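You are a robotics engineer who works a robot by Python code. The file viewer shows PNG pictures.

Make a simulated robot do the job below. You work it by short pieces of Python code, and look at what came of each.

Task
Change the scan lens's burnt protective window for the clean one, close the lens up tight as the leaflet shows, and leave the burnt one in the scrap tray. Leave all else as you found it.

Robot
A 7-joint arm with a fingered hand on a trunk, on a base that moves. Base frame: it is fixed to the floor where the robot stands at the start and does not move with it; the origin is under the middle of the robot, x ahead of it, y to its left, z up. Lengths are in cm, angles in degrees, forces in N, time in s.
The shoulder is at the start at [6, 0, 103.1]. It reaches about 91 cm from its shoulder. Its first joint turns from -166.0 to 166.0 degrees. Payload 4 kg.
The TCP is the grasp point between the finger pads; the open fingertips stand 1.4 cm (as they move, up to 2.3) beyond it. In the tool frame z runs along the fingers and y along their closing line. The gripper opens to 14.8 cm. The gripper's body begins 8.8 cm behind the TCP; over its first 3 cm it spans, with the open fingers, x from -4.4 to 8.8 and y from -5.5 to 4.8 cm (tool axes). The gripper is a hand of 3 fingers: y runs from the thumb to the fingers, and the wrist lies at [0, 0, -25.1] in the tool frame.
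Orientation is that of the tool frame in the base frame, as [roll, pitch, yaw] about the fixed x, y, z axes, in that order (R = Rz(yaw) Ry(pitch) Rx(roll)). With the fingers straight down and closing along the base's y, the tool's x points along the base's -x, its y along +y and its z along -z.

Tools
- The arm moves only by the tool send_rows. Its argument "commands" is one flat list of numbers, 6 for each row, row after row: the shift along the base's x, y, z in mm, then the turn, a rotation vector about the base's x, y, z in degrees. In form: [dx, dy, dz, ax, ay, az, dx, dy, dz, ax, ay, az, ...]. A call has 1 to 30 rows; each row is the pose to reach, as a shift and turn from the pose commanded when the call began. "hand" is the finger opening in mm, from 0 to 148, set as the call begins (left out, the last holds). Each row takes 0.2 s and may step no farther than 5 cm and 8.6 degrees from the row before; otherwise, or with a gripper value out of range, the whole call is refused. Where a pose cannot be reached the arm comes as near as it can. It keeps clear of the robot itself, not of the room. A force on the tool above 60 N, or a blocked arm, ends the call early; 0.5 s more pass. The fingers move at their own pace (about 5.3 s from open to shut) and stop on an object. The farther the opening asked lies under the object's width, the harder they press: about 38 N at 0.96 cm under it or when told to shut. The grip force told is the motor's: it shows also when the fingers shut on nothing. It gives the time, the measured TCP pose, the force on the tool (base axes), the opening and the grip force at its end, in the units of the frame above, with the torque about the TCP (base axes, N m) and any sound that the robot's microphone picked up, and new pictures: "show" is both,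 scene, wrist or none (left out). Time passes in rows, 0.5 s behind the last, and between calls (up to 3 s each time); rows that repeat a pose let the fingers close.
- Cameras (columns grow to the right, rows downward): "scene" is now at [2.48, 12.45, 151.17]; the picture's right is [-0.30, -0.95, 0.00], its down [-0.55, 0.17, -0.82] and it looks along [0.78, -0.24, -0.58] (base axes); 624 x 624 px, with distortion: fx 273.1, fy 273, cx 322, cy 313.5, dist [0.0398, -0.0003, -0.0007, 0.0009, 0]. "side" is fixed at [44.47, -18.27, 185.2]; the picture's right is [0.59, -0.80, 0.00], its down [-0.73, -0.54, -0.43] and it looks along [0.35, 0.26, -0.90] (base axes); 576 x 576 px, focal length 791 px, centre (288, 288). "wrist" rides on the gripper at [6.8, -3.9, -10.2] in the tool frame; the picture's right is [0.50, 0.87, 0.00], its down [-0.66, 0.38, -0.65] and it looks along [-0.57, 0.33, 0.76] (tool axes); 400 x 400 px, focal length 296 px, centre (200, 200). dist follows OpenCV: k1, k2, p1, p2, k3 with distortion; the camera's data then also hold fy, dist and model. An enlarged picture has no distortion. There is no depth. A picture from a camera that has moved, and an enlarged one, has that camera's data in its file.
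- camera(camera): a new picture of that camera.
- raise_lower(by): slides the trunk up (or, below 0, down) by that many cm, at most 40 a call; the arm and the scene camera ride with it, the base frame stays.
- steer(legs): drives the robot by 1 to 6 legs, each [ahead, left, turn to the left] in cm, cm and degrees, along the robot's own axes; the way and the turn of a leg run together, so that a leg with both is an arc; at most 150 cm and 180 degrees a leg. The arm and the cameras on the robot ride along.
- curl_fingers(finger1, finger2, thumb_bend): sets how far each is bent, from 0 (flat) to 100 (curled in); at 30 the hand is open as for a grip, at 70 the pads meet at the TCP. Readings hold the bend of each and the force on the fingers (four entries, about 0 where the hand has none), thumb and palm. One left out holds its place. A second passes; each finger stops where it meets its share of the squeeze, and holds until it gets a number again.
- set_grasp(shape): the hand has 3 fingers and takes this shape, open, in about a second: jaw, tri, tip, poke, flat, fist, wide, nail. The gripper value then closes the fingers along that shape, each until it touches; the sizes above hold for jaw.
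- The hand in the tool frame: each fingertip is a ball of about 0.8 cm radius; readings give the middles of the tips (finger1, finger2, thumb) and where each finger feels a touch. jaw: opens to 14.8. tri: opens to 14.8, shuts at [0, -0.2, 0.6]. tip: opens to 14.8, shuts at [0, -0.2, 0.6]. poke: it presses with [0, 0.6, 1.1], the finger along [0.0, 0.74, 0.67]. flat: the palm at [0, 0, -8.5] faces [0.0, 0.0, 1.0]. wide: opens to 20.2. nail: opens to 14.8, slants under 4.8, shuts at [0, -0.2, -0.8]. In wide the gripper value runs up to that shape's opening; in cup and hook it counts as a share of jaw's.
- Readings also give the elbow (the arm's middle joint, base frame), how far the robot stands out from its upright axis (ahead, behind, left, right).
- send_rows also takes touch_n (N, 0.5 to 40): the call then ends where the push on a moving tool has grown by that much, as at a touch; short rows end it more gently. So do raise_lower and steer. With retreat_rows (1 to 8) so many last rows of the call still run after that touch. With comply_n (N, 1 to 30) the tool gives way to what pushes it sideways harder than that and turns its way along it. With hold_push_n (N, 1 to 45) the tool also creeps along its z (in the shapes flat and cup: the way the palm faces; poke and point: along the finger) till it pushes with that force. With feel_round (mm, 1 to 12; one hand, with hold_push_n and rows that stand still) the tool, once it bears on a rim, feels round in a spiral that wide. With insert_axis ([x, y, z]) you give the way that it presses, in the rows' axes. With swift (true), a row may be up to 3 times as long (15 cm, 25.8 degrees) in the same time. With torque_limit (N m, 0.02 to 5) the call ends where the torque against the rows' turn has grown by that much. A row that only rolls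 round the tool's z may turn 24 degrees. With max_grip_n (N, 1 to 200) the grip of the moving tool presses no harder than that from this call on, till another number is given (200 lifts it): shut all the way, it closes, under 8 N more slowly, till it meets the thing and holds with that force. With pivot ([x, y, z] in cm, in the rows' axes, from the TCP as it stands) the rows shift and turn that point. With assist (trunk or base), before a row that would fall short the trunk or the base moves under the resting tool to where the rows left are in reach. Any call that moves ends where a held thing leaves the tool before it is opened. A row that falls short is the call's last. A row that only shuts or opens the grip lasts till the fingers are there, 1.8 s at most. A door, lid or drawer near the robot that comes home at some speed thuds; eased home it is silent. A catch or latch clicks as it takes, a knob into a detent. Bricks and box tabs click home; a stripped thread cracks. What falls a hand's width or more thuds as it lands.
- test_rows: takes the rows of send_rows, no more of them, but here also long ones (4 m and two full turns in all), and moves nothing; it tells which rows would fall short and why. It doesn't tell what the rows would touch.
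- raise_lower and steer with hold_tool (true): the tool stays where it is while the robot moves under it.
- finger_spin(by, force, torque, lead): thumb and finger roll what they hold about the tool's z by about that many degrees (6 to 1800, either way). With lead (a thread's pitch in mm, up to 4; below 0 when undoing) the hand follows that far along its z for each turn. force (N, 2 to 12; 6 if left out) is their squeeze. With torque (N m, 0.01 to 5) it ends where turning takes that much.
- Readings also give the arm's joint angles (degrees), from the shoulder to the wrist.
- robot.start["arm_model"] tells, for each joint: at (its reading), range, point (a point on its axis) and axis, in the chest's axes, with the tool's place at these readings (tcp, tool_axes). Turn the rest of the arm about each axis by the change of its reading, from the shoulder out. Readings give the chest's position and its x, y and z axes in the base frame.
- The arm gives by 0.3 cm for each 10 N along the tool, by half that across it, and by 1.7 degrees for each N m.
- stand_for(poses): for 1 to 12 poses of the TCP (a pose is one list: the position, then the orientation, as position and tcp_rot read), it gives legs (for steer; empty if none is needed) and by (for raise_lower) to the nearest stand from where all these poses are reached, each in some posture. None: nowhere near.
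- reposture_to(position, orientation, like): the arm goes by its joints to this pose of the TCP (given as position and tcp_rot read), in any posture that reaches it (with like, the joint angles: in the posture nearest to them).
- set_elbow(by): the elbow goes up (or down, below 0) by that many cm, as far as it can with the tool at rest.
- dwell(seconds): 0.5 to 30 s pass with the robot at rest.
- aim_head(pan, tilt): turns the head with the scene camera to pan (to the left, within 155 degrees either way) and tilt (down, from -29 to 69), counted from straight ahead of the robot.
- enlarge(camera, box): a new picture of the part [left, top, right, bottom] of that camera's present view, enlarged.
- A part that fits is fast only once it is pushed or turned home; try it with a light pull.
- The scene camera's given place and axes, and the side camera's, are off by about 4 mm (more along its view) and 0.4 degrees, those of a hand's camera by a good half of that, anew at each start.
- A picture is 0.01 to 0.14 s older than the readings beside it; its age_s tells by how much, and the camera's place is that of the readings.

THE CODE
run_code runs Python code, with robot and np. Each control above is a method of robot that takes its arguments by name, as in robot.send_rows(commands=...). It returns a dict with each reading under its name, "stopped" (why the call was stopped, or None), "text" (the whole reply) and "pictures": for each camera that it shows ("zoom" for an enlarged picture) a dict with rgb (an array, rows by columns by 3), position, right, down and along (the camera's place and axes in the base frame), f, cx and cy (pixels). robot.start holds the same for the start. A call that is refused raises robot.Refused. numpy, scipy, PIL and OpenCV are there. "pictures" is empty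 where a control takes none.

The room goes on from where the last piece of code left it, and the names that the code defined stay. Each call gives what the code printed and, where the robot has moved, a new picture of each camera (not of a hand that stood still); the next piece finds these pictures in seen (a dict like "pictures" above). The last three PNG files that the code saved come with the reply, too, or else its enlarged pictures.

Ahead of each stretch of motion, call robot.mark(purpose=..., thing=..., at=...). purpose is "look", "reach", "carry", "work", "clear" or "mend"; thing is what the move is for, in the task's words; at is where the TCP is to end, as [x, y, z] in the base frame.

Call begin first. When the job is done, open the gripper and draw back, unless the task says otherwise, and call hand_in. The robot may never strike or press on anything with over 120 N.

Request:
begin()

```text
The code runs in /workdir/runs/start0.
time_s: 0.0
position: [28.14, -19.83, 111.05]
tcp_rot: [-180.0, 0.0, -180.0]
contact_force: [0.1, 0.1, -0.5]
moment: [0.01, -0.01, 0.01]
opening: 14.78
grasp_force: 0.1
shape: jaw
bend: [30.0, 30.0, 30.0]
finger forces: [0.1, 0.1, 0.0, 0.0, 0.1, 0.0]
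fingertips: [[7.18, 4.11, 0.52], [-7.12, 4.14, 0.6], [-0.02, -8.22, 0.61]]
joint angles: [-7.1, -15.3, -39.3, 108.7, -9.6, 83.3, -120.0]
elbow: [0.29, -3.02, 136.4]
trunk travel left (down, up): [-46.6, 12.4]
robot x, y, heading: [0.09, -0.0, 0.1]
stands out: [36.3, 28.5, 31.6, 28.9]
chest position: [-0.08, -0.02, 103.09]
chest axes: [[1.0, 0.0, 0.0], [0.0, 1.0, 0.0], [0.0, 0.0, 1.0]]
head pan, tilt: [-17.3, 35.3]
at 0 s; pictures: scene, wrist, side
```

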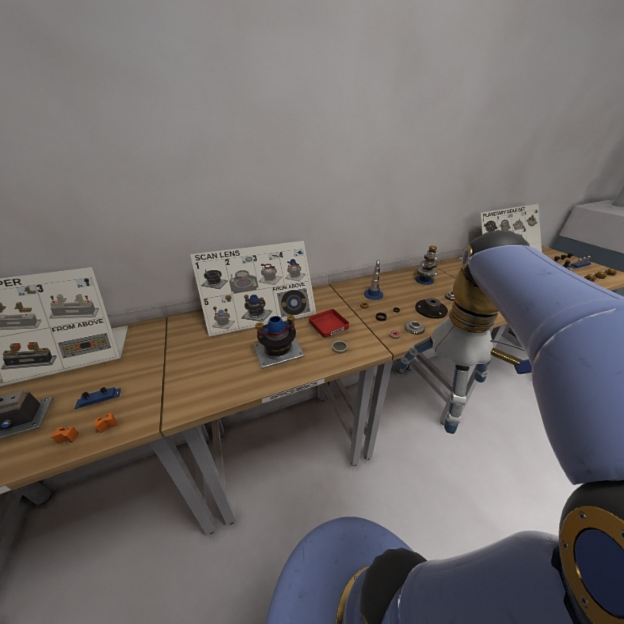

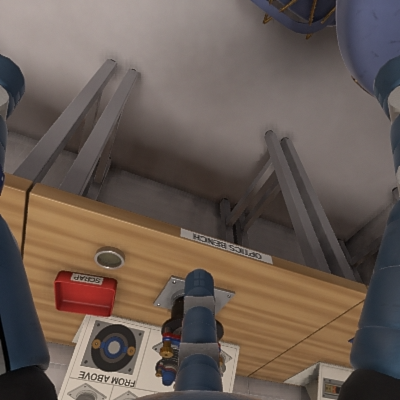

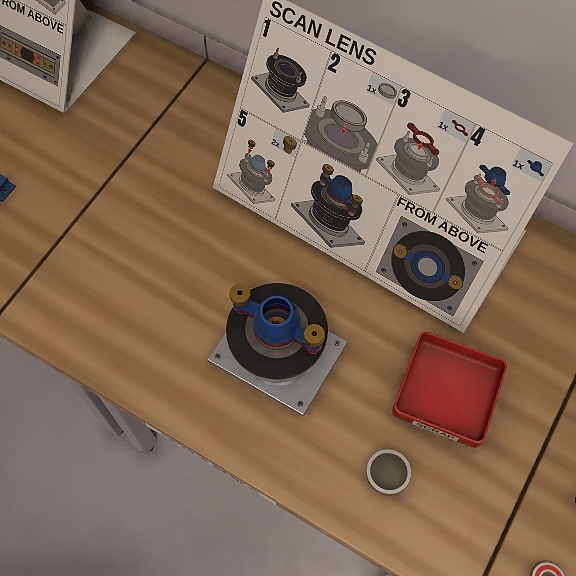

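```python
from PIL import Image
import json
def save(p,name):
    Image.fromarray(np.asarray(p['rgb']).astype(np.uint8)).save(name)
r=robot.enlarge(camera='side',box=[230,0,420,190]); save(r['pictures']['zoom'],'a.png')
r=robot.enlarge(camera='side',box=[370,70,570,270]); save(r['pictures']['zoom'],'b.png')
r=robot.enlarge(camera='side',box=[210,100,390,280]); save(r['pictures']['zoom'],'c.png')
print(r['text'])
print({k:v for k,v in r['pictures']['zoom'].items() if k!='rgb'}, r['pictures']['zoom']['rgb'].shape)
print(robot.start.keys())
print(robot.start['arm_model'])
```

```text
3.20 times; it has an f, cx and cy of its own
{'position': array([ 44.47, -18.27, 185.2 ]), 'right': array([ 0.594 , -0.8045,  0.    ]), 'down': array([-0.7265, -0.5364, -0.4294]), 'along': array([ 0.3455,  0.2551, -0.9031]), 'f': 2532.1, 'cx': 249.6, 'cy': 601.6, 'age_s': 0.102} (576, 576, 3)
dict_keys(['stopped', 'text', 'time_s', 'position', 'tcp_rot', 'contact_force', 'moment', 'opening', 'grasp_force', 'shape', 'bend', 'finger forces', 'fingertips', 'joint angles', 'elbow', 'trunk travel left (down, up)', 'robot x, y, heading', 'stands out', 'chest position', 'chest axes', 'head pan, tilt', 'pictures', 'arm_model'])
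{'at': [-7.12, -15.25, -39.25, 108.71, -9.64, 83.31, -119.99], 'range': [[-164.0, 164.0], [-84.0, 118.0], [-147.0, 147.0], [2.0, 147.0], [-164.0, 164.0], [-115.0, 115.0], [-172.0, 172.0]], 'point': [[6.0, 0.0, -16.17], [6.0, 0.0, 0.02], [3.37, -0.33, 9.76], [0.21, -3.05, 33.24], [9.17, -8.93, 35.61], [28.09, -19.85, 33.04], [28.09, -19.85, 26.04]], 'axis': [[0.0, 0.0, -1.0], [-0.1239, 0.9923, 0.0], [-0.261, -0.0326, 0.9648], [0.5098, 0.844, 0.1665], [0.8602, -0.4965, -0.1166], [0.4999, 0.8661, 0.0001], [0.0, 0.0001, -1.0]], 'slides': [False, False, False, False, False, False, False], 'tcp': [28.09, -19.85, 7.97], 'tool_axes': [[-1.0, 0.0001, 0.0], [0.0001, 1.0, 0.0001], [0.0, 0.0001, -1.0]]}
at 0 s; pictures: a.png, b.png, c.png
```

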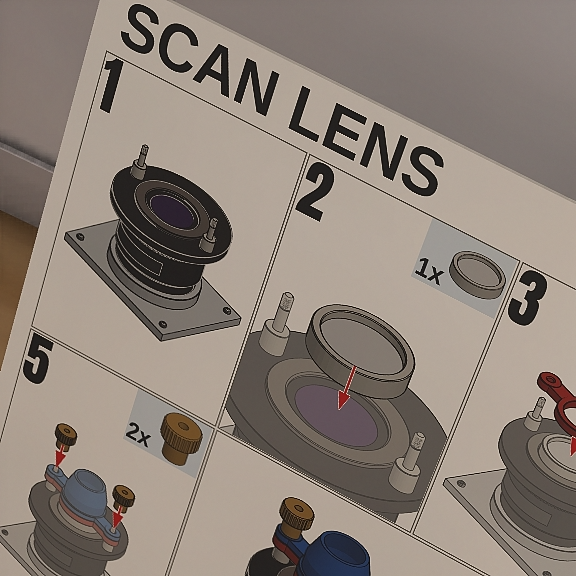

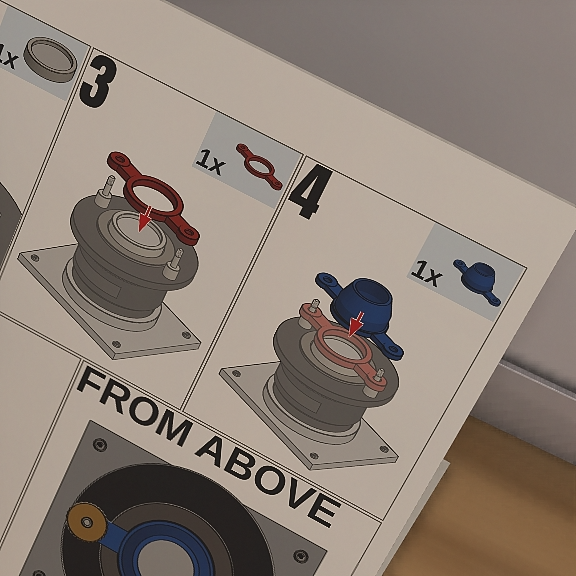

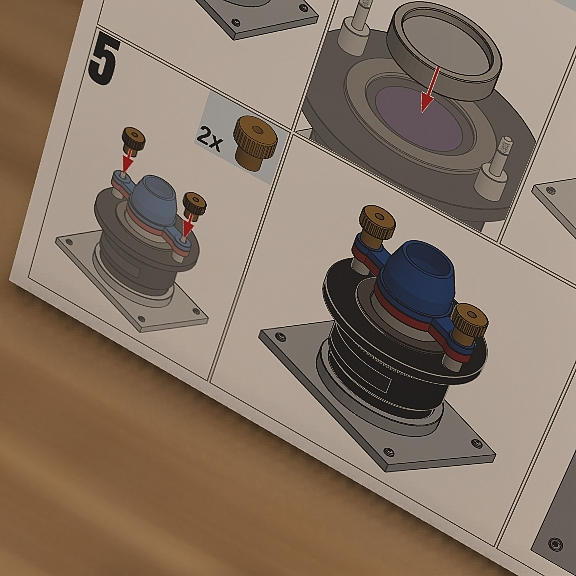

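```python
Z={}
def zoom(cam,box,name=None):
    r=robot.enlarge(camera=cam,box=box); p=r['pictures']['zoom']
    if name: save(p,name+'.png'); Z[name]=p
    return p
zoom('side',[205,270,355,420],'a')
zoom('side',[350,320,530,500],'b')
zoom('scene',[240,290,360,380],'c')
for k in 'abc': print({q:v for q,v in Z[k].items() if q!='rgb'},Z[k]['rgb'].shape)
```

```text
{'position': array([ 44.47, -18.27, 185.2 ]), 'right': array([ 0.594 , -0.8045,  0.    ]), 'down': array([-0.7265, -0.5364, -0.4294]), 'along': array([ 0.3455,  0.2551, -0.9031]), 'f': 3038.5, 'cx': 318.7, 'cy': 69.1, 'age_s': 0.102} (576, 576, 3)
{'position': array([ 44.47, -18.27, 185.2 ]), 'right': array([ 0.594 , -0.8045,  0.    ]), 'down': array([-0.7265, -0.5364, -0.4294]), 'along': array([ 0.3455,  0.2551, -0.9031]), 'f': 2532.1, 'cx': -198.4, 'cy': -102.4, 'age_s': 0.102} (576, 576, 3)
{'position': array([  2.48,  12.45, 151.17]), 'right': array([-0.2975, -0.9547,  0.    ]), 'down': array([-0.5523,  0.1721, -0.8157]), 'along': array([ 0.7788, -0.2427, -0.5785]), 'f': 1423.3, 'cx': 426.0, 'cy': 200.2, 'age_s': 0.096} (624, 624, 3)
at 0 s; pictures: a.png, b.png, c.png
```

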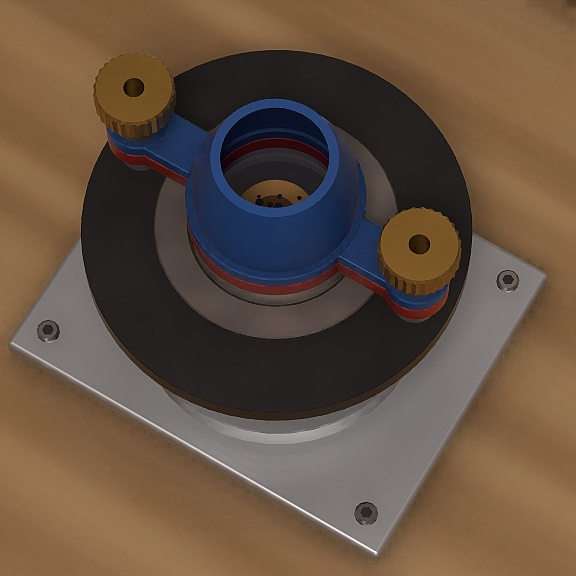

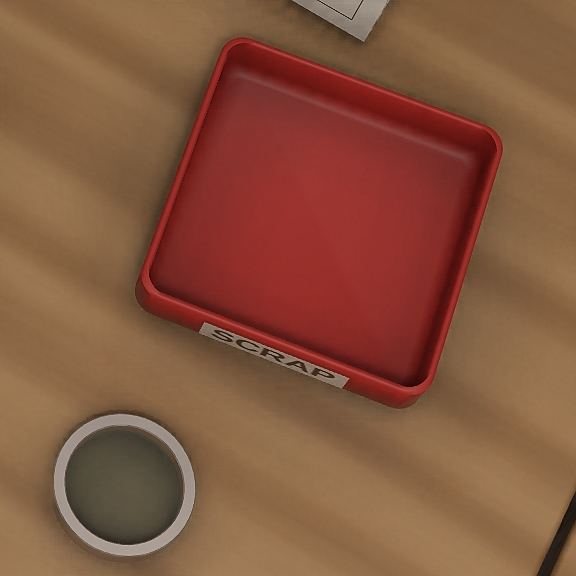

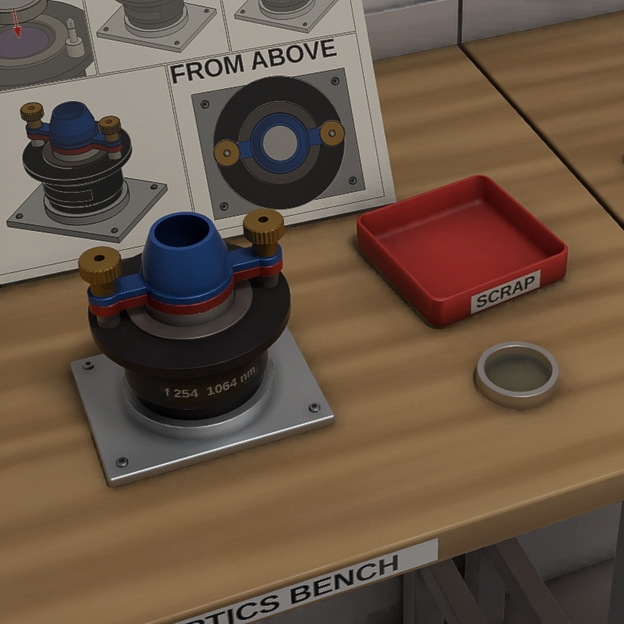

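```python
def ray(p,u,v):
    d=np.array(p['along'])+np.array(p['right'])*(u-p['cx'])/p['f']+np.array(p['down'])*(v-p['cy'])/p['f']
    return np.array(p['position'],float),d/np.linalg.norm(d)
def tri(*obs):
    A=np.zeros((3,3));b=np.zeros(3);rs=[]
    for p,u,v in obs:
        o,d=ray(p,u,v);M=np.eye(3)-np.outer(d,d);A+=M;b+=M@o;rs.append((o,M))
    x=np.linalg.solve(A,b)
    return x.round(2),[round(float(np.linalg.norm(M@(x-o))),2) for o,M in rs]
def onz(p,u,v,z):
    o,d=ray(p,u,v);return (o+d*(z-o[2])/d[2])
def proj(p,X):
    d=np.asarray(X,float)-p['position'];z=d@p['along']
    return np.stack([p['cx']+p['f']*(d@p['right'])/z,p['cy']+p['f']*(d@p['down'])/z],-1)
a,b,c=Z['a'],Z['b'],Z['c']
A0,B0,C0=a,b,c
print('nutL',tri((a,133.5,87.5),(c,100,258)))
print('nutR',tri((a,419.5,244),(c,263,219)))
print('nozzle',tri((a,275,158),(c,181,231)))
print('screw FL',tri((a,47.5,329),(c,122,461.5)))
print('screw FR',tri((a,366.5,512),(c,314.5,407.5)))
print('plate FL',tri((a,10,345),(c,111,482)))
print('plate FR',tri((a,377,555),(c,334,417)))
print('win',tri((b,124.5,484),(c,517,367.5)))
zoom('scene',[248,308,306,366],'d')
zoom('side',[222,272,282,332],'e')
zoom('side',[280,305,340,365],'f')
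```

```text
nutL (array([73.86, 10.83, 98.12]), [0.17, 0.17])
nutR (array([74.94,  0.47, 98.05]), [0.2, 0.2])
nozzle (array([74.43,  5.68, 98.6 ]), [0.22, 0.22])
screw FL (array([68.93, 11.65, 85.74]), [0.18, 0.18])
screw FR (array([70.25, -1.15, 85.56]), [0.19, 0.19])
plate FL (array([67.81, 12.5 , 85.27]), [0.21, 0.21])
plate FR (array([69.34, -2.25, 85.22]), [0.21, 0.21])
win (array([ 69.7 , -15.25,  85.77]), [0.26, 0.26])
at 0 s; pictures: d.png, e.png, f.png
```

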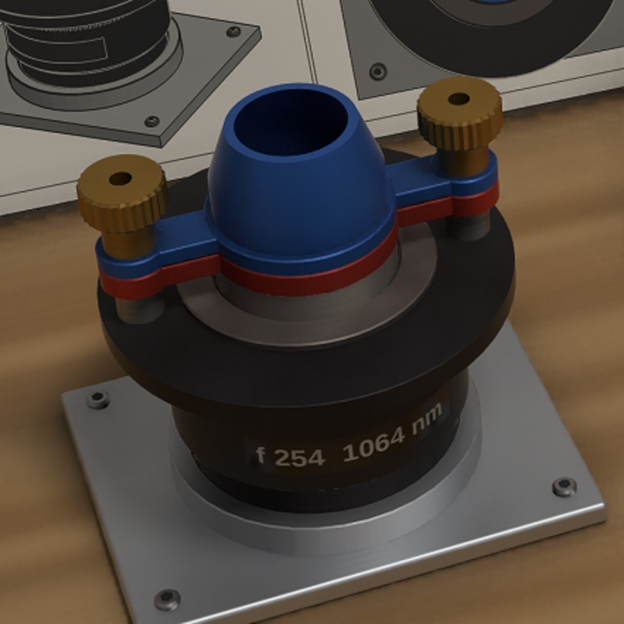

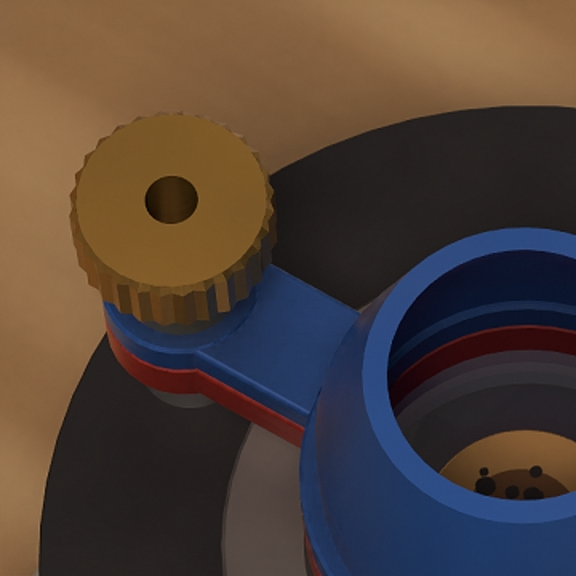

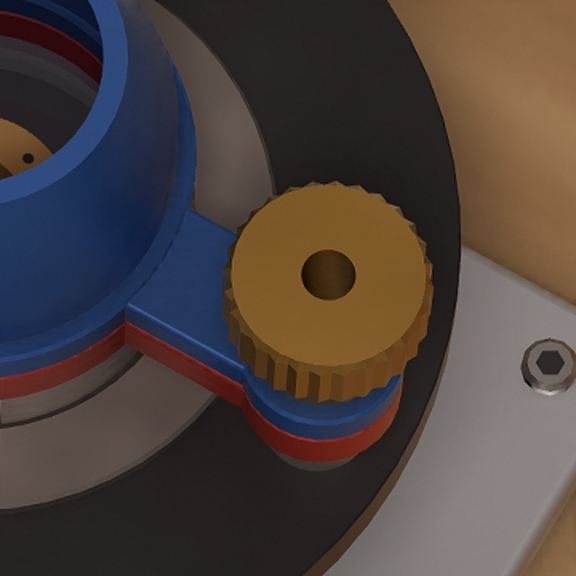

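```python
S0=robot.start['pictures']['side']; SC0=robot.start['pictures']['scene']; W0=robot.start['pictures']['wrist']
print({k:v for k,v in W0.items() if k!='rgb'})
zt=84.6
for n,(u,v) in dict(edgeL=(0,335),edgeR=(390,575),seamL0=(2,312),seamL1=(205,62),seamR0=(487,575),seamR1=(575,385),leafL=(214,189),leafR=(464,331),tray0=(424,332),tray1=(508,361),tray2=(481,446),tray3=(393,412)).items():
    print(n,onz(S0,u,v,zt).round(1))
print('tray corners',tri((B0,236,39),(C0,358,215)),tri((B0,497,133),(C0,481,176)),tri((B0,424,391),(C0,566,248)),tri((B0,146,285),(C0,437,302)))
poses=[[73.9,10.8,97.5,180,0,126],[74.9,0.5,97.5,180,0,-174],[69.7,-15.2,86,180,0,156],[83,-16,87,180,0,156],[72,30,86,180,0,156],[74,5,108,180,0,156]]
print(robot.stand_for(poses=poses)['text'])
zoom('scene',[380,270,550,440],'a')
zoom('side',[358,442,418,502],'b')
zoom('scene',[320,327,360,367],'c')
```

```text
{'position': array([ 21.31, -23.71, 121.31]), 'right': array([-4.998e-01,  8.661e-01,  6.000e-04]), 'down': array([0.6562, 0.3783, 0.6529]), 'along': array([ 0.5652,  0.3267, -0.7575]), 'f': 296.0, 'cx': 200.0, 'cy': 200.0, 'age_s': 0.087}
edgeL [53.8 37.6 84.6]
edgeR [ 59.5 -22.4  84.6]
seamL0 [56.4 39.9 84.6]
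seamL1 [107.7  45.2  84.6]
seamR0 [ 66.5 -31.7  84.6]
seamR1 [ 94.1 -29.1  84.6]
leafL [89.6 28.8 84.6]
leafR [ 92.  -13.2  84.6]
tray0 [88.7 -8.8 84.6]
tray1 [ 91.8 -20.2  84.6]
tray2 [ 79.6 -23.2  84.6]
tray3 [ 76.7 -11.6  84.6]
tray corners (array([87.39, -8.87, 87.71]), [0.26, 0.26]) (array([ 90.45, -19.74,  87.12]), [0.19, 0.19]) (array([ 79.37, -22.69,  87.26]), [0.31, 0.31]) (array([ 76.5 , -11.64,  87.09]), [0.21, 0.21])
legs: [[30.0, 0.0, 0.0]]
by: 0.0
at 0 s; pictures: scene, wrist, side, a.png, b.png, c.png
```

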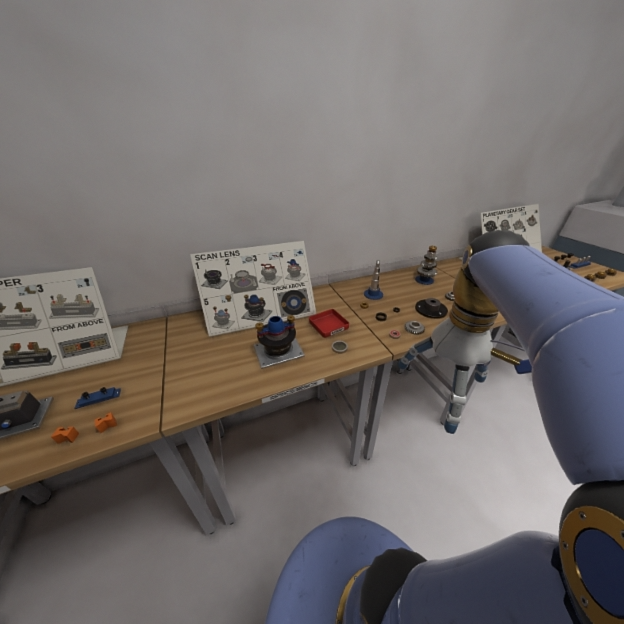

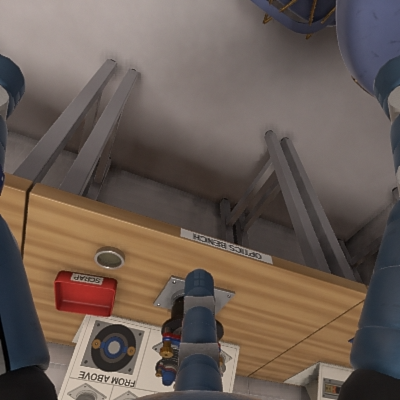

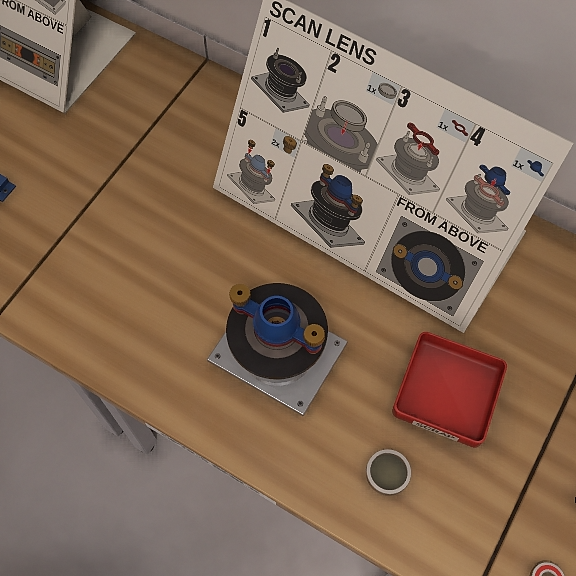

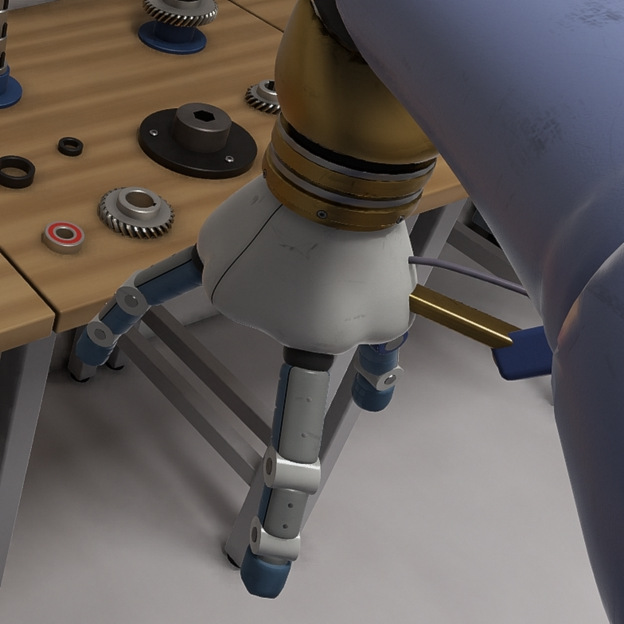

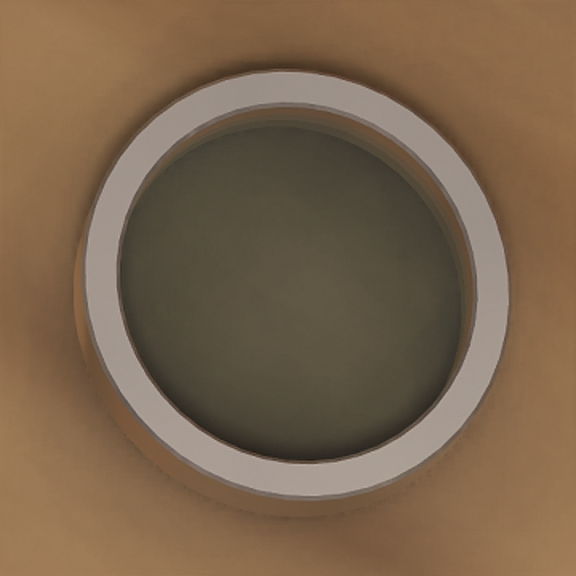

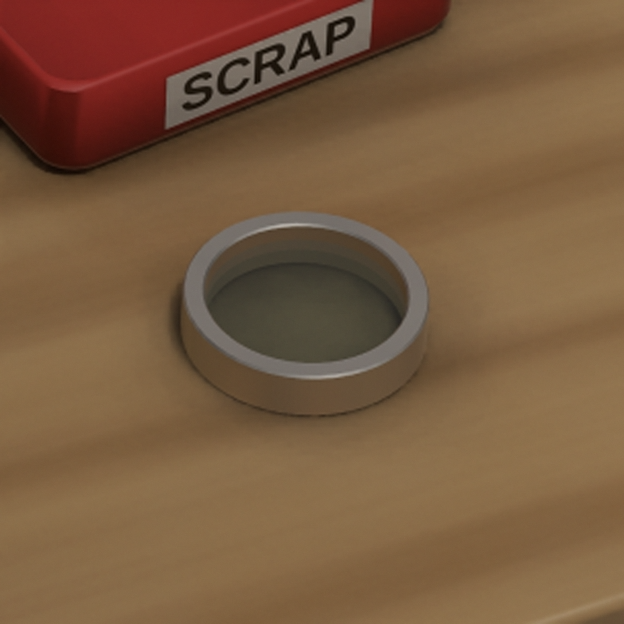

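```python
D0=Z['d'];E0=Z['e'];F0=Z['f'];WIN_side=Z['b'];WIN_scene=Z['c'];HAND0=Z['a']
robot.mark(purpose='reach',thing='scan lens',at=[53.1,-19.8,111.0])
r=robot.steer(legs=[[25,0,0]])
print(r['text'])
```

```text
time_s: 2.5
position: [53.18, -19.77, 111.1]
tcp_rot: [-180.0, 0.0, -180.0]
contact_force: [-0.2, 0.6, 0.0]
moment: [-0.01, -0.01, 0.01]
opening: 14.78
grasp_force: 0.0
shape: jaw
bend: [30.0, 30.0, 30.0]
finger forces: [0.1, 0.1, 0.0, 0.0, 0.1, 0.1]
fingertips: [[7.18, 4.11, 0.52], [-7.12, 4.14, 0.6], [-0.02, -8.22, 0.61]]
joint angles: [-7.1, -15.3, -39.3, 108.7, -9.6, 83.3, -120.0]
elbow: [24.93, -3.06, 136.22]
trunk travel left (down, up): [-46.6, 12.4]
robot x, y, heading: [25.37, 0.03, -0.1]
stands out: [36.4, 31.8, 31.6, 28.9]
chest position: [25.06, 0.05, 103.0]
chest axes: [[1.0, 0.0, -0.0003], [0.0, 1.0, 0.0], [0.0003, 0.0, 1.0]]
head pan, tilt: [-17.3, 35.4]
at 2 s; pictures: scene, wrist, side
```

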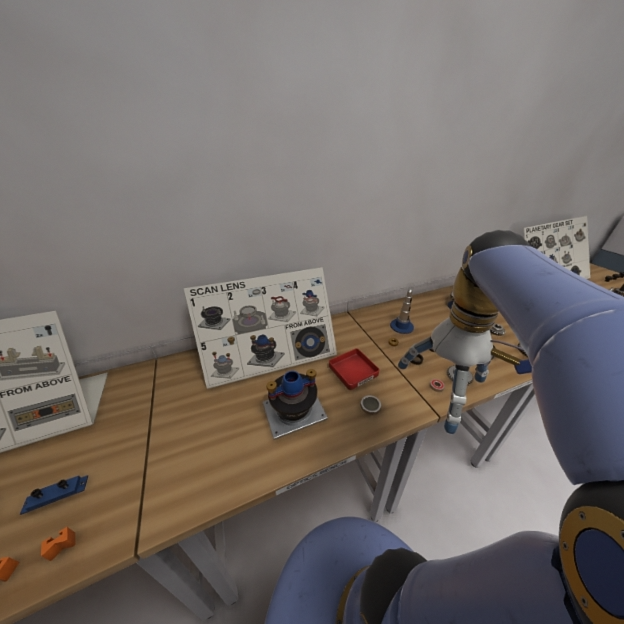

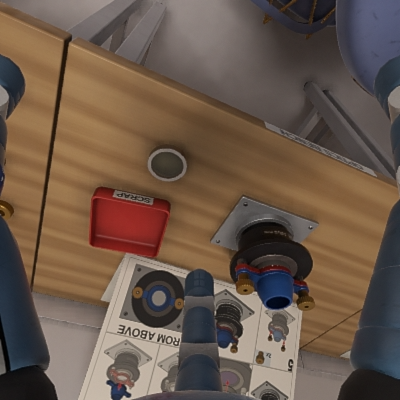

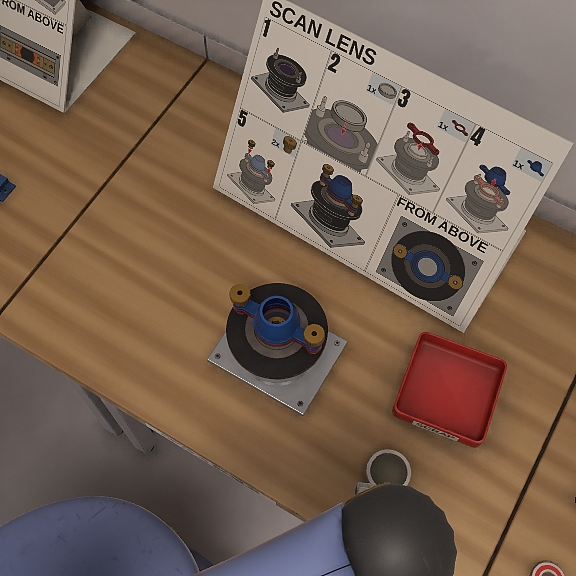

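```python
R1=r
W1=zoom('wrist',[205,190,335,320],'a')
SC1=zoom('scene',[255,362,335,442],'b')
W1w=zoom('wrist',[133,130,200,197],'c')
print({k:v for k,v in W1.items() if k!='rgb'})
print({k:v for k,v in SC1.items() if k!='rgb'})
```

```text
{'position': array([ 46.39, -23.71, 121.23]), 'right': array([-0.5004,  0.8658,  0.001 ]), 'down': array([0.6553, 0.3781, 0.6539]), 'along': array([ 0.5657,  0.3278, -0.7566]), 'f': 910.7, 'cx': -15.4, 'cy': 30.8, 'age_s': 0.095}
{'position': array([ 27.56,  12.45, 151.17]), 'right': array([-2.975e-01, -9.547e-01,  1.000e-04]), 'down': array([-0.5526,  0.1721, -0.8155]), 'along': array([ 0.7785, -0.2426, -0.5788]), 'f': 2135.5, 'cx': 522.7, 'cy': -376.0, 'age_s': 0.104}
at 2 s; pictures: a.png, b.png, c.png
```

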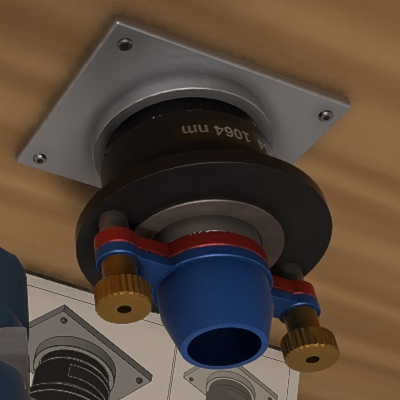

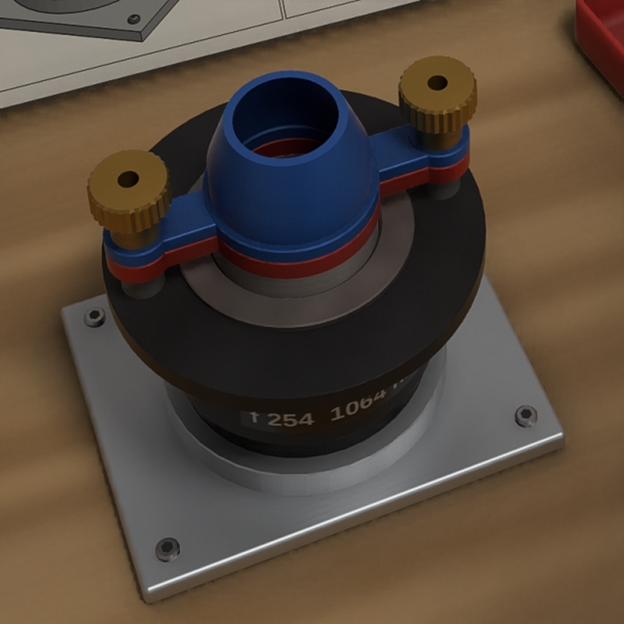

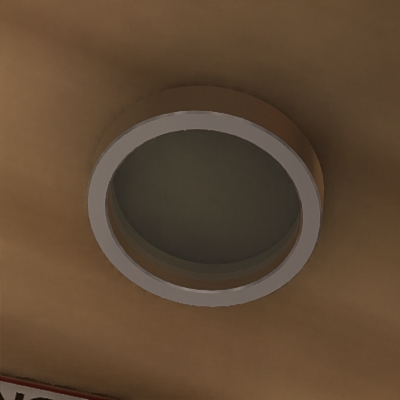

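```python
from scipy.optimize import least_squares
from scipy.spatial.transform import Rotation as Rot
OBS=[]
def add(cam,p,**pts):
    for k,(u,v) in pts.items(): OBS.append((cam,p,k,u,v))
add('side',E0,nL=(171.5,200)); add('side',F0,nR=(328.5,274.5),sBR=(550,362))
add('side',A0,nz=(275,158),sFL=(47.5,329),sFR=(366.5,512)); add('side',WIN_side,win=(297.5,283.5))
add('scene',D0,nL=(120,178.5),nR=(458.5,99),nz=(292.5,122.5),sFL=(166.5,598),sFR=(564.5,485.5),sBL=(97.5,398)); add('scene',WIN_scene,win=(306,294))
add('scene',SC1,nL=(128,179),nR=(437.5,82.5),nz=(285.5,118),sFL=(167,547.5),sFR=(526.5,414),sBL=(94,316))
add('wrist',W1,nL=(312.5,359.5),nR=(124,309.5),nz=(224,347.5),sFL=(326,116.5),sFR=(125,45),sBR=(39.5,159.5)); add('wrist',W1w,win=(204.5,210.5))
CAL={c:np.zeros(6) for c in ('side','scene','wrist')}
def corr(p,e):
    if isinstance(e,str): e=CAL[e]
    M=np.stack([p['right'],p['down'],p['along']],1)
    M2=M@Rot.from_rotvec(np.radians(e[3:])).as_matrix()
    q=dict(p);q['position']=np.array(p['position'])+M@e[:3];q['right'],q['down'],q['along']=M2.T
    return q
PT={};FIX={}
def bundle(verbose=True):
    names=sorted({o[2] for o in OBS if o[2] not in FIX})
    for n in names:
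        if n not in PT: PT[n]=tri(*[(o[1],o[3],o[4]) for o in OBS if o[2]==n])[0]
    cams=list(CAL)
    sig={'side':np.array([.3,.3,.5,.3,.3,.3]),'scene':np.array([.3,.3,.5,.3,.3,.3]),'wrist':np.array([.16,.16,.28,.17,.17,.17])}
    def res(x):
        out=[]
        E={c:x[6*i:6*i+6] for i,c in enumerate(cams)}
        P={n:x[18+3*i:21+3*i] for i,n in enumerate(names)};P.update(FIX)
        for cam,p,k,u,v in OBS:
            q=corr(p,E[cam]);dist=(P[k]-q['position'])@q['along']
            out+=list((proj(q,P[k])-[u,v])*dist/p['f']/0.03)
        for c in cams: out+=list(E[c]/sig[c])
        return np.array(out)
    x0=np.concatenate([CAL[c] for c in cams]+[PT[n] for n in names])
    s=least_squares(res,x0);cov=np.linalg.inv(s.jac.T@s.jac);sd=np.sqrt(np.diag(cov))
    for i,c in enumerate(cams): CAL[c]=s.x[6*i:6*i+6]
    for i,n in enumerate(names): PT[n]=s.x[18+3*i:21+3*i]
    if verbose:
        for i,c in enumerate(cams): print(c,CAL[c].round(2),sd[6*i:6*i+6].round(2))
        for i,n in enumerate(names): print(n,PT[n].round(2),sd[18+3*i:21+3*i].round(2))
        rr=s.fun[:2*len(OBS)].reshape(-1,2)*0.03
        print('rms cm',np.sqrt((rr**2).mean()).round(3),[(OBS[i][0],OBS[i][2],i,rr[i].round(2)) for i in range(len(OBS)) if np.abs(rr[i]).max()>0.07])
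bundle()
print(np.linalg.norm(PT['nL']-PT['nR']),np.degrees(np.arctan2(*(PT['nL']-PT['nR'])[[1,0]])))
```

```text
side [ 0.04 -0.08  0.07 -0.16  0.02  0.03] [0.22 0.23 0.26 0.15 0.14 0.15]
scene [ 0.39 -0.28 -0.07 -0.1   0.17 -0.17] [0.21 0.2  0.23 0.13 0.1  0.13]
wrist [ 0.11 -0.02  0.23 -0.07  0.02 -0.12] [0.14 0.15 0.22 0.15 0.15 0.12]
nL [73.59 10.39 98.36] [0.2  0.19 0.24]
nR [7.462e+01 4.000e-02 9.835e+01] [0.2  0.18 0.24]
nz [74.08  5.19 98.96] [0.2  0.18 0.24]
sBL [78.27 12.14 86.18] [0.25 0.2  0.31]
sBR [79.64 -0.61 86.02] [0.23 0.2  0.29]
sFL [68.62 11.15 86.07] [0.21 0.2  0.26]
sFR [69.88 -1.6  86.06] [0.21 0.19 0.27]
win [ 69.3  -15.66  86.15] [0.22 0.18 0.29]
rms cm 0.01 []
10.394729429228398 95.6463752390978
at 2 s; pictures: none, as the robot has not moved
```

```python
import cv2
np.set_printoptions(suppress=True,precision=2)
def circ(c,r,n=90):
    t=np.linspace(0,2*np.pi,n);return np.array(c)+np.stack([r*np.cos(t),r*np.sin(t),0*t],1)
def overlay(cam,p,circles,name,sc=1.6,pts=()):
    q=corr(p,cam);im=cv2.resize(np.asarray(p['rgb']).astype(np.uint8),None,fx=sc,fy=sc,interpolation=cv2.INTER_CUBIC)
    im=(255*(im/255.)**0.7).astype(np.uint8)
    cols=[(0,255,0),(255,255,0),(0,255,255),(255,0,255),(255,255,255)]
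    for i,(c,rad) in enumerate(circles):
        for u,v in proj(q,circ(c,rad,60))*sc: cv2.circle(im,(int(round(u*4)),int(round(v*4))),3,cols[i%5],-1,cv2.LINE_AA,2)
    for X in pts:
        u,v=proj(q,X)*sc;cv2.drawMarker(im,(int(round(u)),int(round(v))),(0,255,0),cv2.MARKER_CROSS,12,1)
    Image.fromarray(im).save(name+'.png')
C=(PT['nL']+PT['nR'])/2
def at(P,z): return np.array([P[0],P[1],z])
zt=98.35
cs=[]
for n in('nL','nR'):
    cs+=[(at(PT[n],zt),1.3),(at(PT[n],zt-1.0),1.3),(at(PT[n],zt-2.4),0.8),(at(PT[n],zt-3.6),1.0),(at(PT[n],zt-4.8),0.7)]
cs+=[(at(C,zt+0.6),1.95),(at(C,zt-2.9),2.95),(at(C,zt-3.6),2.95),(at(C,zt-4.6),2.75),(at(C,zt-4.8),6.5)]
overlay('scene',SC1,cs,'a');overlay('scene',D0,cs,'b');overlay('wrist',W1,cs,'c',2.5)
```

```text
at 2 s; pictures: a.png, b.png, c.png
```

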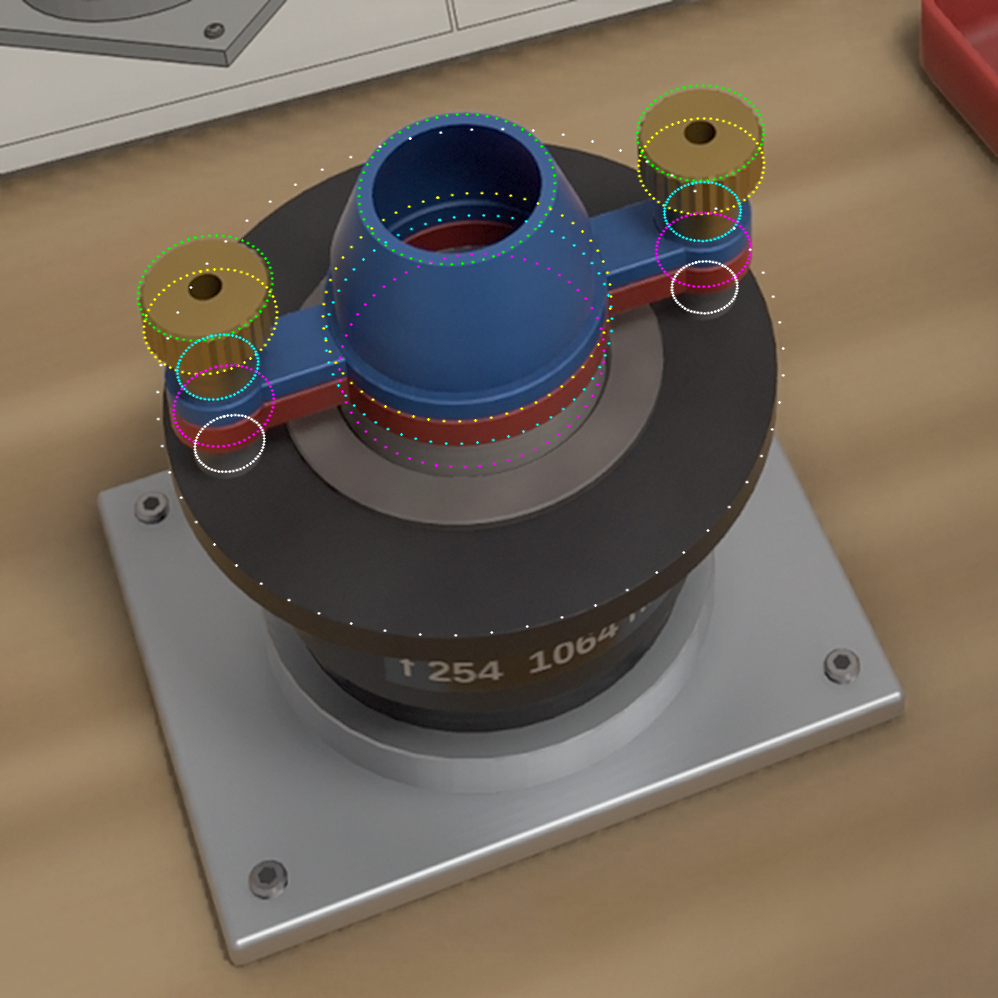

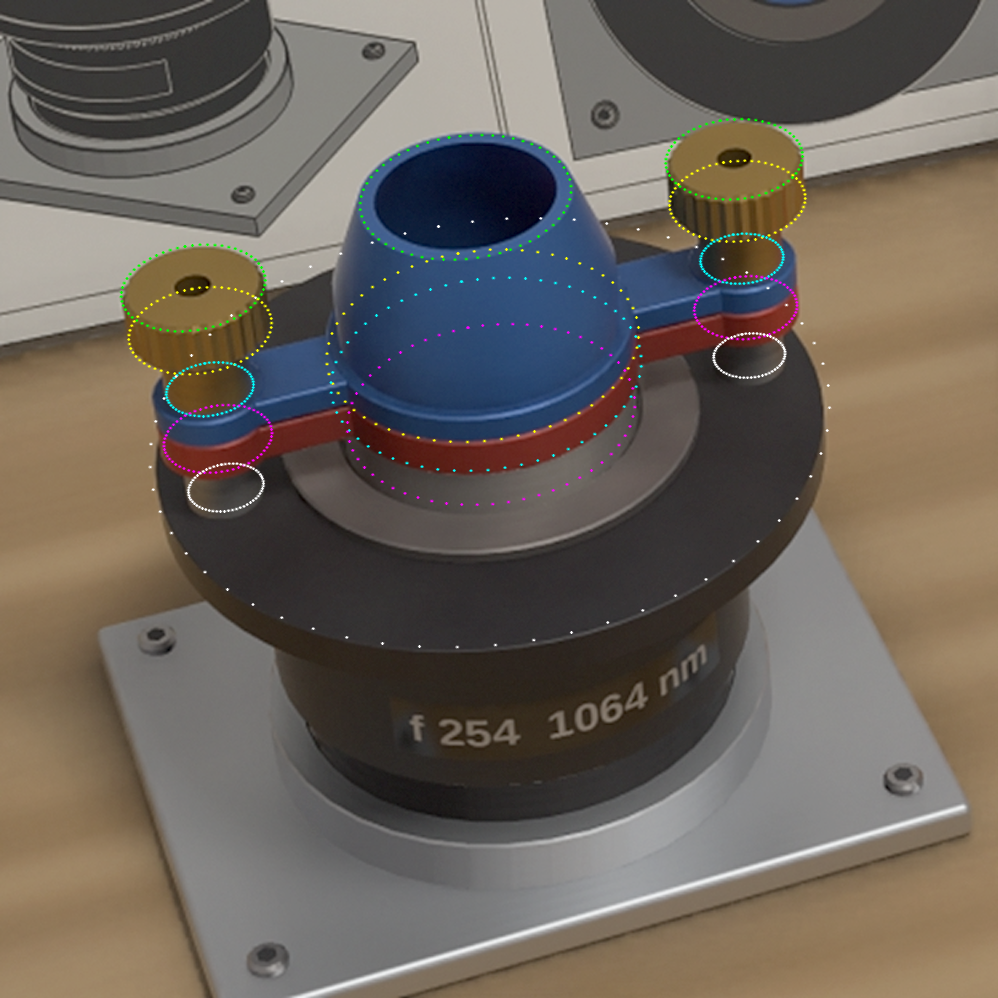

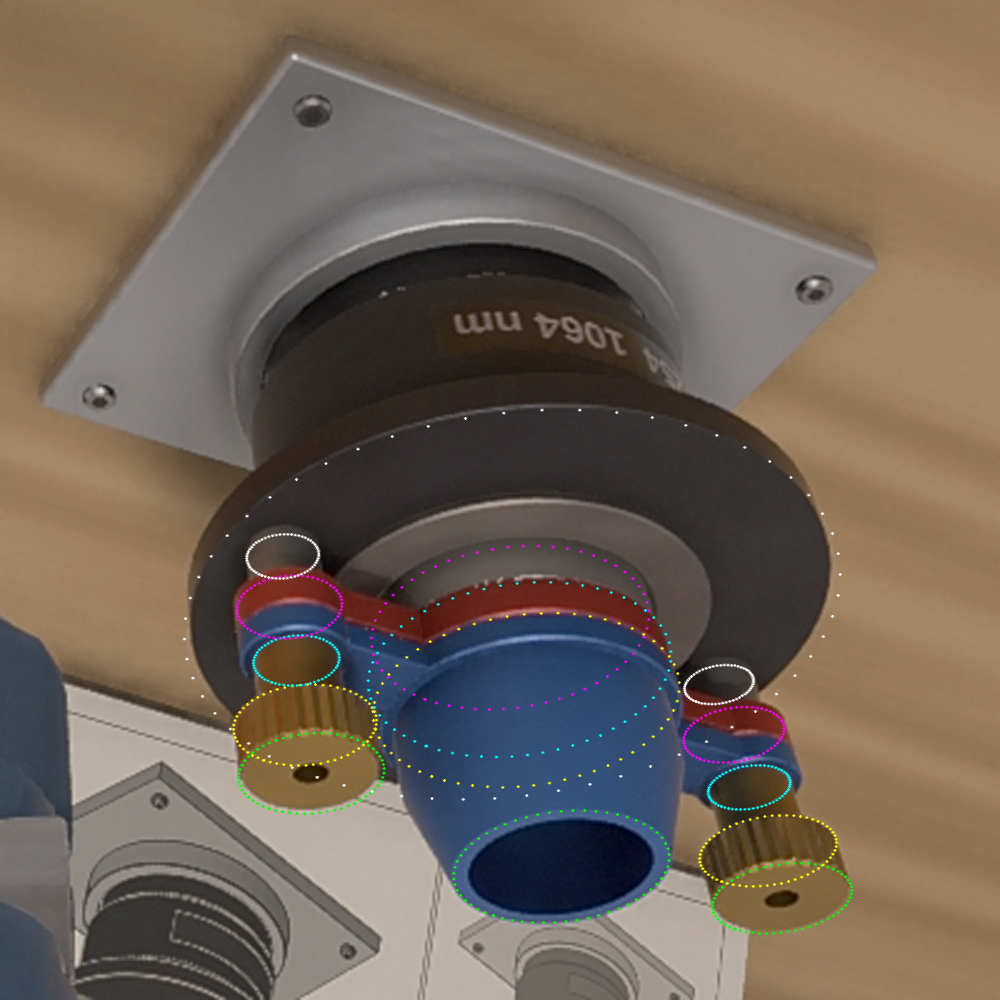

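```python
R0=np.diag([-1.,1,-1])
def Rpsi(psi): return Rot.from_euler('z',psi,degrees=True)*Rot.from_matrix(R0)
ST={'r':R1}
CMD={'p':np.array([53.18,-19.8,111.07]),'R':Rpsi(0)}
def meas(r=None):
    r=r or ST['r'];return np.array(r['position']),Rot.from_euler('xyz',r['tcp_rot'],degrees=True)
def psi_of(r=None): return (meas(r)[1]*Rot.from_matrix(R0).inv()).as_rotvec(degrees=True)
def sync(): CMD['p'],CMD['R']=meas()
def tips(r=None):
    r=r or ST['r'];p,R=meas(r);return p+R.apply(np.array(r['fingertips']))
def circ3(T):
    A=2*(T[1:,:2]-T[0,:2]);b=(T[1:,:2]**2).sum(1)-(T[0,:2]**2).sum();c=np.linalg.solve(A,b);return np.r_[c,T[:,2].mean()],np.linalg.norm(T[0,:2]-c)
KNOWN=set(robot.start.keys())
def rep(r):
    ST['r']=r;c,rad=circ3(tips(r))
    print('t',r['time_s'],'pos',r['position'],'rot',psi_of(r).round(1),'F',r['contact_force'],'M',r['moment'],'open',r['opening'],'grip',r['grasp_force'],'stopped',r['stopped'])
    print('   ff',r['finger forces'],'tips',r['fingertips'],'centre',c.round(2),round(rad,2),'q',r['joint angles'])
    ex={k:v for k,v in r.items() if k not in KNOWN}
    if ex: print('   ',ex)
    return r
def path_rows(way,psi=None,n=None,speed=14.,blend=3.,turn=(0,1)):
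    P=[CMD['p']]+[np.array(w,float) for w in way]
    pts=[P[0]]
    for i in range(1,len(P)-1):
        a,b,c=P[i-1],P[i],P[i+1];la,lc=np.linalg.norm(b-a),np.linalg.norm(c-b)
        d=min(blend,la*0.5,lc*0.5);s=b+(a-b)/la*d;e=b+(c-b)/lc*d
        pts+=[(1-t)**2*s+2*t*(1-t)*b+t*t*e for t in np.linspace(0,1,12)]
    pts.append(P[-1]);pts=np.array(pts);L=np.r_[0,np.cumsum(np.linalg.norm(np.diff(pts,axis=0),axis=1))]
    Rt=CMD['R'] if psi is None else (psi if isinstance(psi,Rot) else Rpsi(psi))
    rv=(Rt*CMD['R'].inv()).as_rotvec(degrees=True)
    if n is None: n=int(min(30,max(3,np.ceil(L[-1]/speed/0.2)+2,np.ceil(np.linalg.norm(rv)/4.5/(turn[1]-turn[0])))))
    t=np.arange(1,n+1)/n;s=0.25*t+0.75*(3*t*t-2*t**3)
    X=np.stack([np.interp(s*L[-1],L,pts[:,k]) for k in range(3)],1)
    u=np.clip((t-turn[0])/(turn[1]-turn[0]),0,1);u=0.25*u+0.75*(3*u*u-2*u**3)
    rows=np.c_[(X-P[0])*10,u[:,None]*rv]
    return rows,P[-1],Rt
def go(way,psi=None,n=None,speed=14.,blend=3.,turn=(0,1),test=False,**kw):
    rows,p,Rt=path_rows(way,psi,n,speed,blend,turn)
    cm=[round(float(x),3) for x in rows.ravel()]
    if test: print(robot.test_rows(commands=cm)['text']);return
    r=rep(robot.send_rows(commands=cm,**kw))
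    if r['stopped'] or 'hold_push_n' in kw or 'comply_n' in kw:
        CMD['p']=meas()[0];CMD['R']=Rt
    else: CMD['p'],CMD['R']=p,Rt
    return r
def still(n=2,**kw):
    r=rep(robot.send_rows(commands=[0.]*(6*n),**kw))
    if r['stopped'] or 'hold_push_n' in kw or 'comply_n' in kw: CMD['p']=meas()[0]
    return r
AX=95.65
tgt=at(PT['nR'],102.0)
go([at(PT['nR'],107),tgt],psi=AX-90,n=20,test=True)
robot.mark(purpose='reach',thing='right knurled nut of the scan lens',at=list(at(PT['nR'],99.0)))
rep(robot.set_grasp(shape='tip'))
go([at(PT['nR'],107),tgt],psi=AX-90,n=20,hand=40)
```

```text
every row is in reach
fingertips at the last pose, as now bent (base frame): [[67.1, 3.4, 101.4], [81.2, 4.8, 101.4], [75.4, -8.2, 101.4]]
t 3.4 pos [53.13, -19.71, 111.03] rot [-0. -0.  0.] F [0.3, -0.1, -0.1] M [0.01, 0.0, -0.03] open 14.78 grip 0.1 stopped None
   ff [0.0, 0.0, 0.0, 0.1, 0.1, 0.0] tips [[7.18, 4.11, 0.52], [-7.12, 4.14, 0.6], [-0.02, -8.22, 0.61]] centre [ 53.11 -19.69 110.45] 8.24 q [-7.1, -15.3, -39.3, 108.7, -9.6, 83.3, -120.0]
t 7.8 pos [74.44, 0.03, 102.03] rot [-0.   0.1  5.4] F [0.0, 0.1, -1.0] M [-0.02, 0.02, -0.01] open 3.91 grip 0.0 stopped None
   ff [0.0, 0.1, 0.0, 0.0, 0.0, 0.0] tips [[2.49, 1.4, 0.61], [-2.32, 1.38, 0.54], [0.04, -2.84, 0.62]] centre [ 74.35  -0.02 101.44] 2.8 q [-18.3, 15.3, -22.2, 95.9, 6.1, 70.2, -100.7]
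    {"joints allow a turn about the tool's z of": [320.0, -70.0]}
at 8 s; pictures: scene, wrist, side
```

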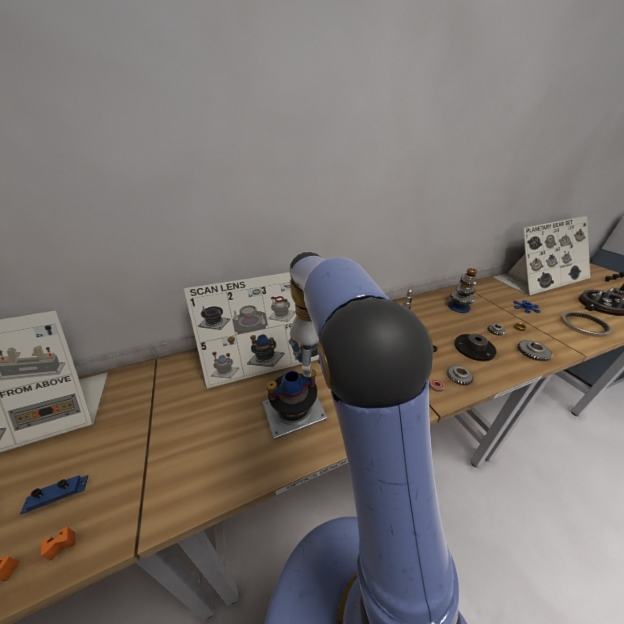

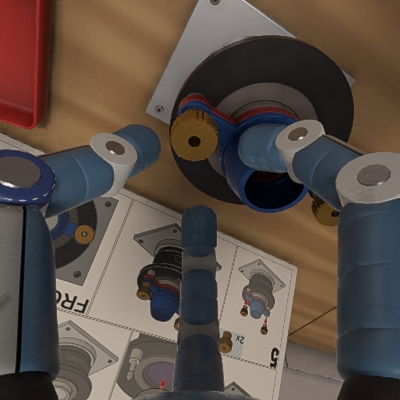

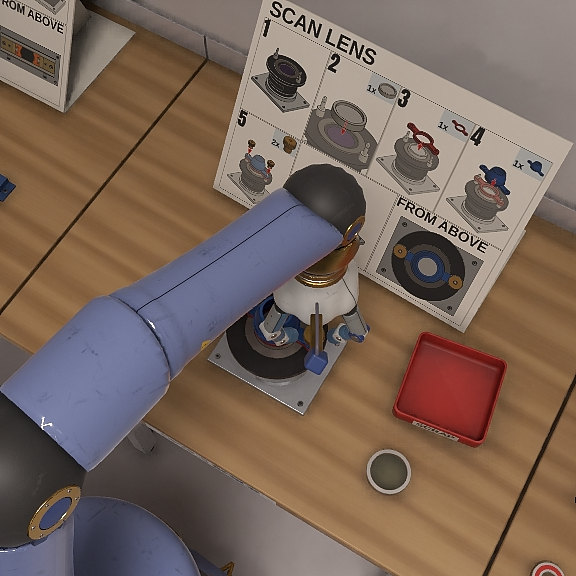

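```python
R2=ST['r']
W2=zoom('wrist',[130,70,330,270],'a')
W2b=zoom('wrist',[145,90,225,170],'b')
SC2=zoom('scene',[255,320,355,420],'c')
W2full=seen['wrist']
print({k:v for k,v in W2.items() if k!='rgb'})
for n in PT: print(n,proj(corr(W2,'wrist'),PT[n]),proj(corr(W2b,'wrist'),PT[n]))
print(proj(corr(W2,'wrist'),tips()),proj(corr(SC2,'scene'),tips()))
AM=robot.start['arm_model']
def fk(r):
    q=np.array(r['joint angles'])-AM['at'];T=np.eye(4)
    for i in range(7):
        R=Rot.from_rotvec(np.radians(q[i])*np.array(AM['axis'][i])/np.linalg.norm(AM['axis'][i])).as_matrix();p=np.array(AM['point'][i])
        Ti=np.eye(4);Ti[:3,:3]=R;Ti[:3,3]=p-R@p;T=T@Ti
    x=(T@np.r_[AM['tcp'],1])[:3]
    return np.array(r['chest position'])+np.array(r['chest axes']).T@x
print(fk(R2),CMD['p'],R2['chest position'])
def cam_in_tool(p,r):
    x,R=meas(r);return R.inv().apply(p['position']-x),R.inv().apply(np.stack([p['right'],p['down'],p['along']]))
print(cam_in_tool(W0,robot.start),cam_in_tool(W1,R1),cam_in_tool(W2,R2))
print(R2['text'])
```

```text
{'position': array([ 68.11,  -4.42, 112.3 ]), 'right': array([-0.58,  0.81,  0.  ]), 'down': array([0.62, 0.44, 0.65]), 'along': array([ 0.53,  0.38, -0.76]), 'f': 592.0, 'cx': 140.0, 'cy': 260.0, 'age_s': 0.086}
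nL [413.8  285.02] [959.46 612.55]
nR [129.26 140.38] [248.16 250.98]
nz [289.75 231.78] [649.36 479.45]
sBL [280.59 193.44] [626.46 383.62]
sBR [58.55 77.81] [71.39 94.55]
sFL [420.36  31.62] [975.85 -20.91]
sFR [ 170.77 -144.98] [ 351.92 -462.37]
win [-231.15 -531.69] [ -652.8  -1429.09]
[[251.22 146.12]
 [133.67 294.11]
 [ 11.89 145.36]] [[338.52 329.73]
 [297.51 246.3 ]
 [415.1  257.61]]
[ 74.43   0.01 101.99] [ 74.62   0.04 102.  ] [25.02, 0.02, 103.13]
(array([  6.83,  -3.88, -10.26]), array([[ 0.5 ,  0.87, -0.  ],
       [-0.66,  0.38, -0.65],
       [-0.57,  0.33,  0.76]])) (array([  6.79,  -3.94, -10.13]), array([[ 0.5 ,  0.87, -0.  ],
       [-0.66,  0.38, -0.65],
       [-0.57,  0.33,  0.76]])) (array([  6.74,  -3.83, -10.26]), array([[ 0.5 ,  0.87, -0.  ],
       [-0.66,  0.38, -0.65],
       [-0.57,  0.33,  0.76]]))
time_s: 7.8
position: [74.44, 0.03, 102.03]
tcp_rot: [180.0, -0.1, -174.6]
contact_force: [0.0, 0.1, -1.0]
moment: [-0.02, 0.02, -0.01]
opening: 3.91
grasp_force: 0.0
shape: tip
bend: [59.0, 59.0, 60.0]
finger forces: [0.0, 0.1, 0.0, 0.0, 0.0, 0.0]
fingertips: [[2.49, 1.4, 0.61], [-2.32, 1.38, 0.54], [0.04, -2.84, 0.62]]
joint angles: [-18.3, 15.3, -22.2, 95.9, 6.1, 70.2, -100.7]
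elbow: [42.81, 2.52, 134.85]
joints allow a turn about the tool's z of: [320.0, -70.0]
trunk travel left (down, up): [-46.6, 12.4]
robot x, y, heading: [25.34, 0.03, -0.1]
stands out: [55.5, 31.8, 31.6, 26.3]
chest position: [25.02, 0.02, 103.13]
chest axes: [[1.0, 0.0, 0.0], [0.0, 1.0, -0.0001], [0.0, 0.0001, 1.0]]
head pan, tilt: [-17.3, 35.3]
at 8 s; pictures: a.png, b.png, c.png
```

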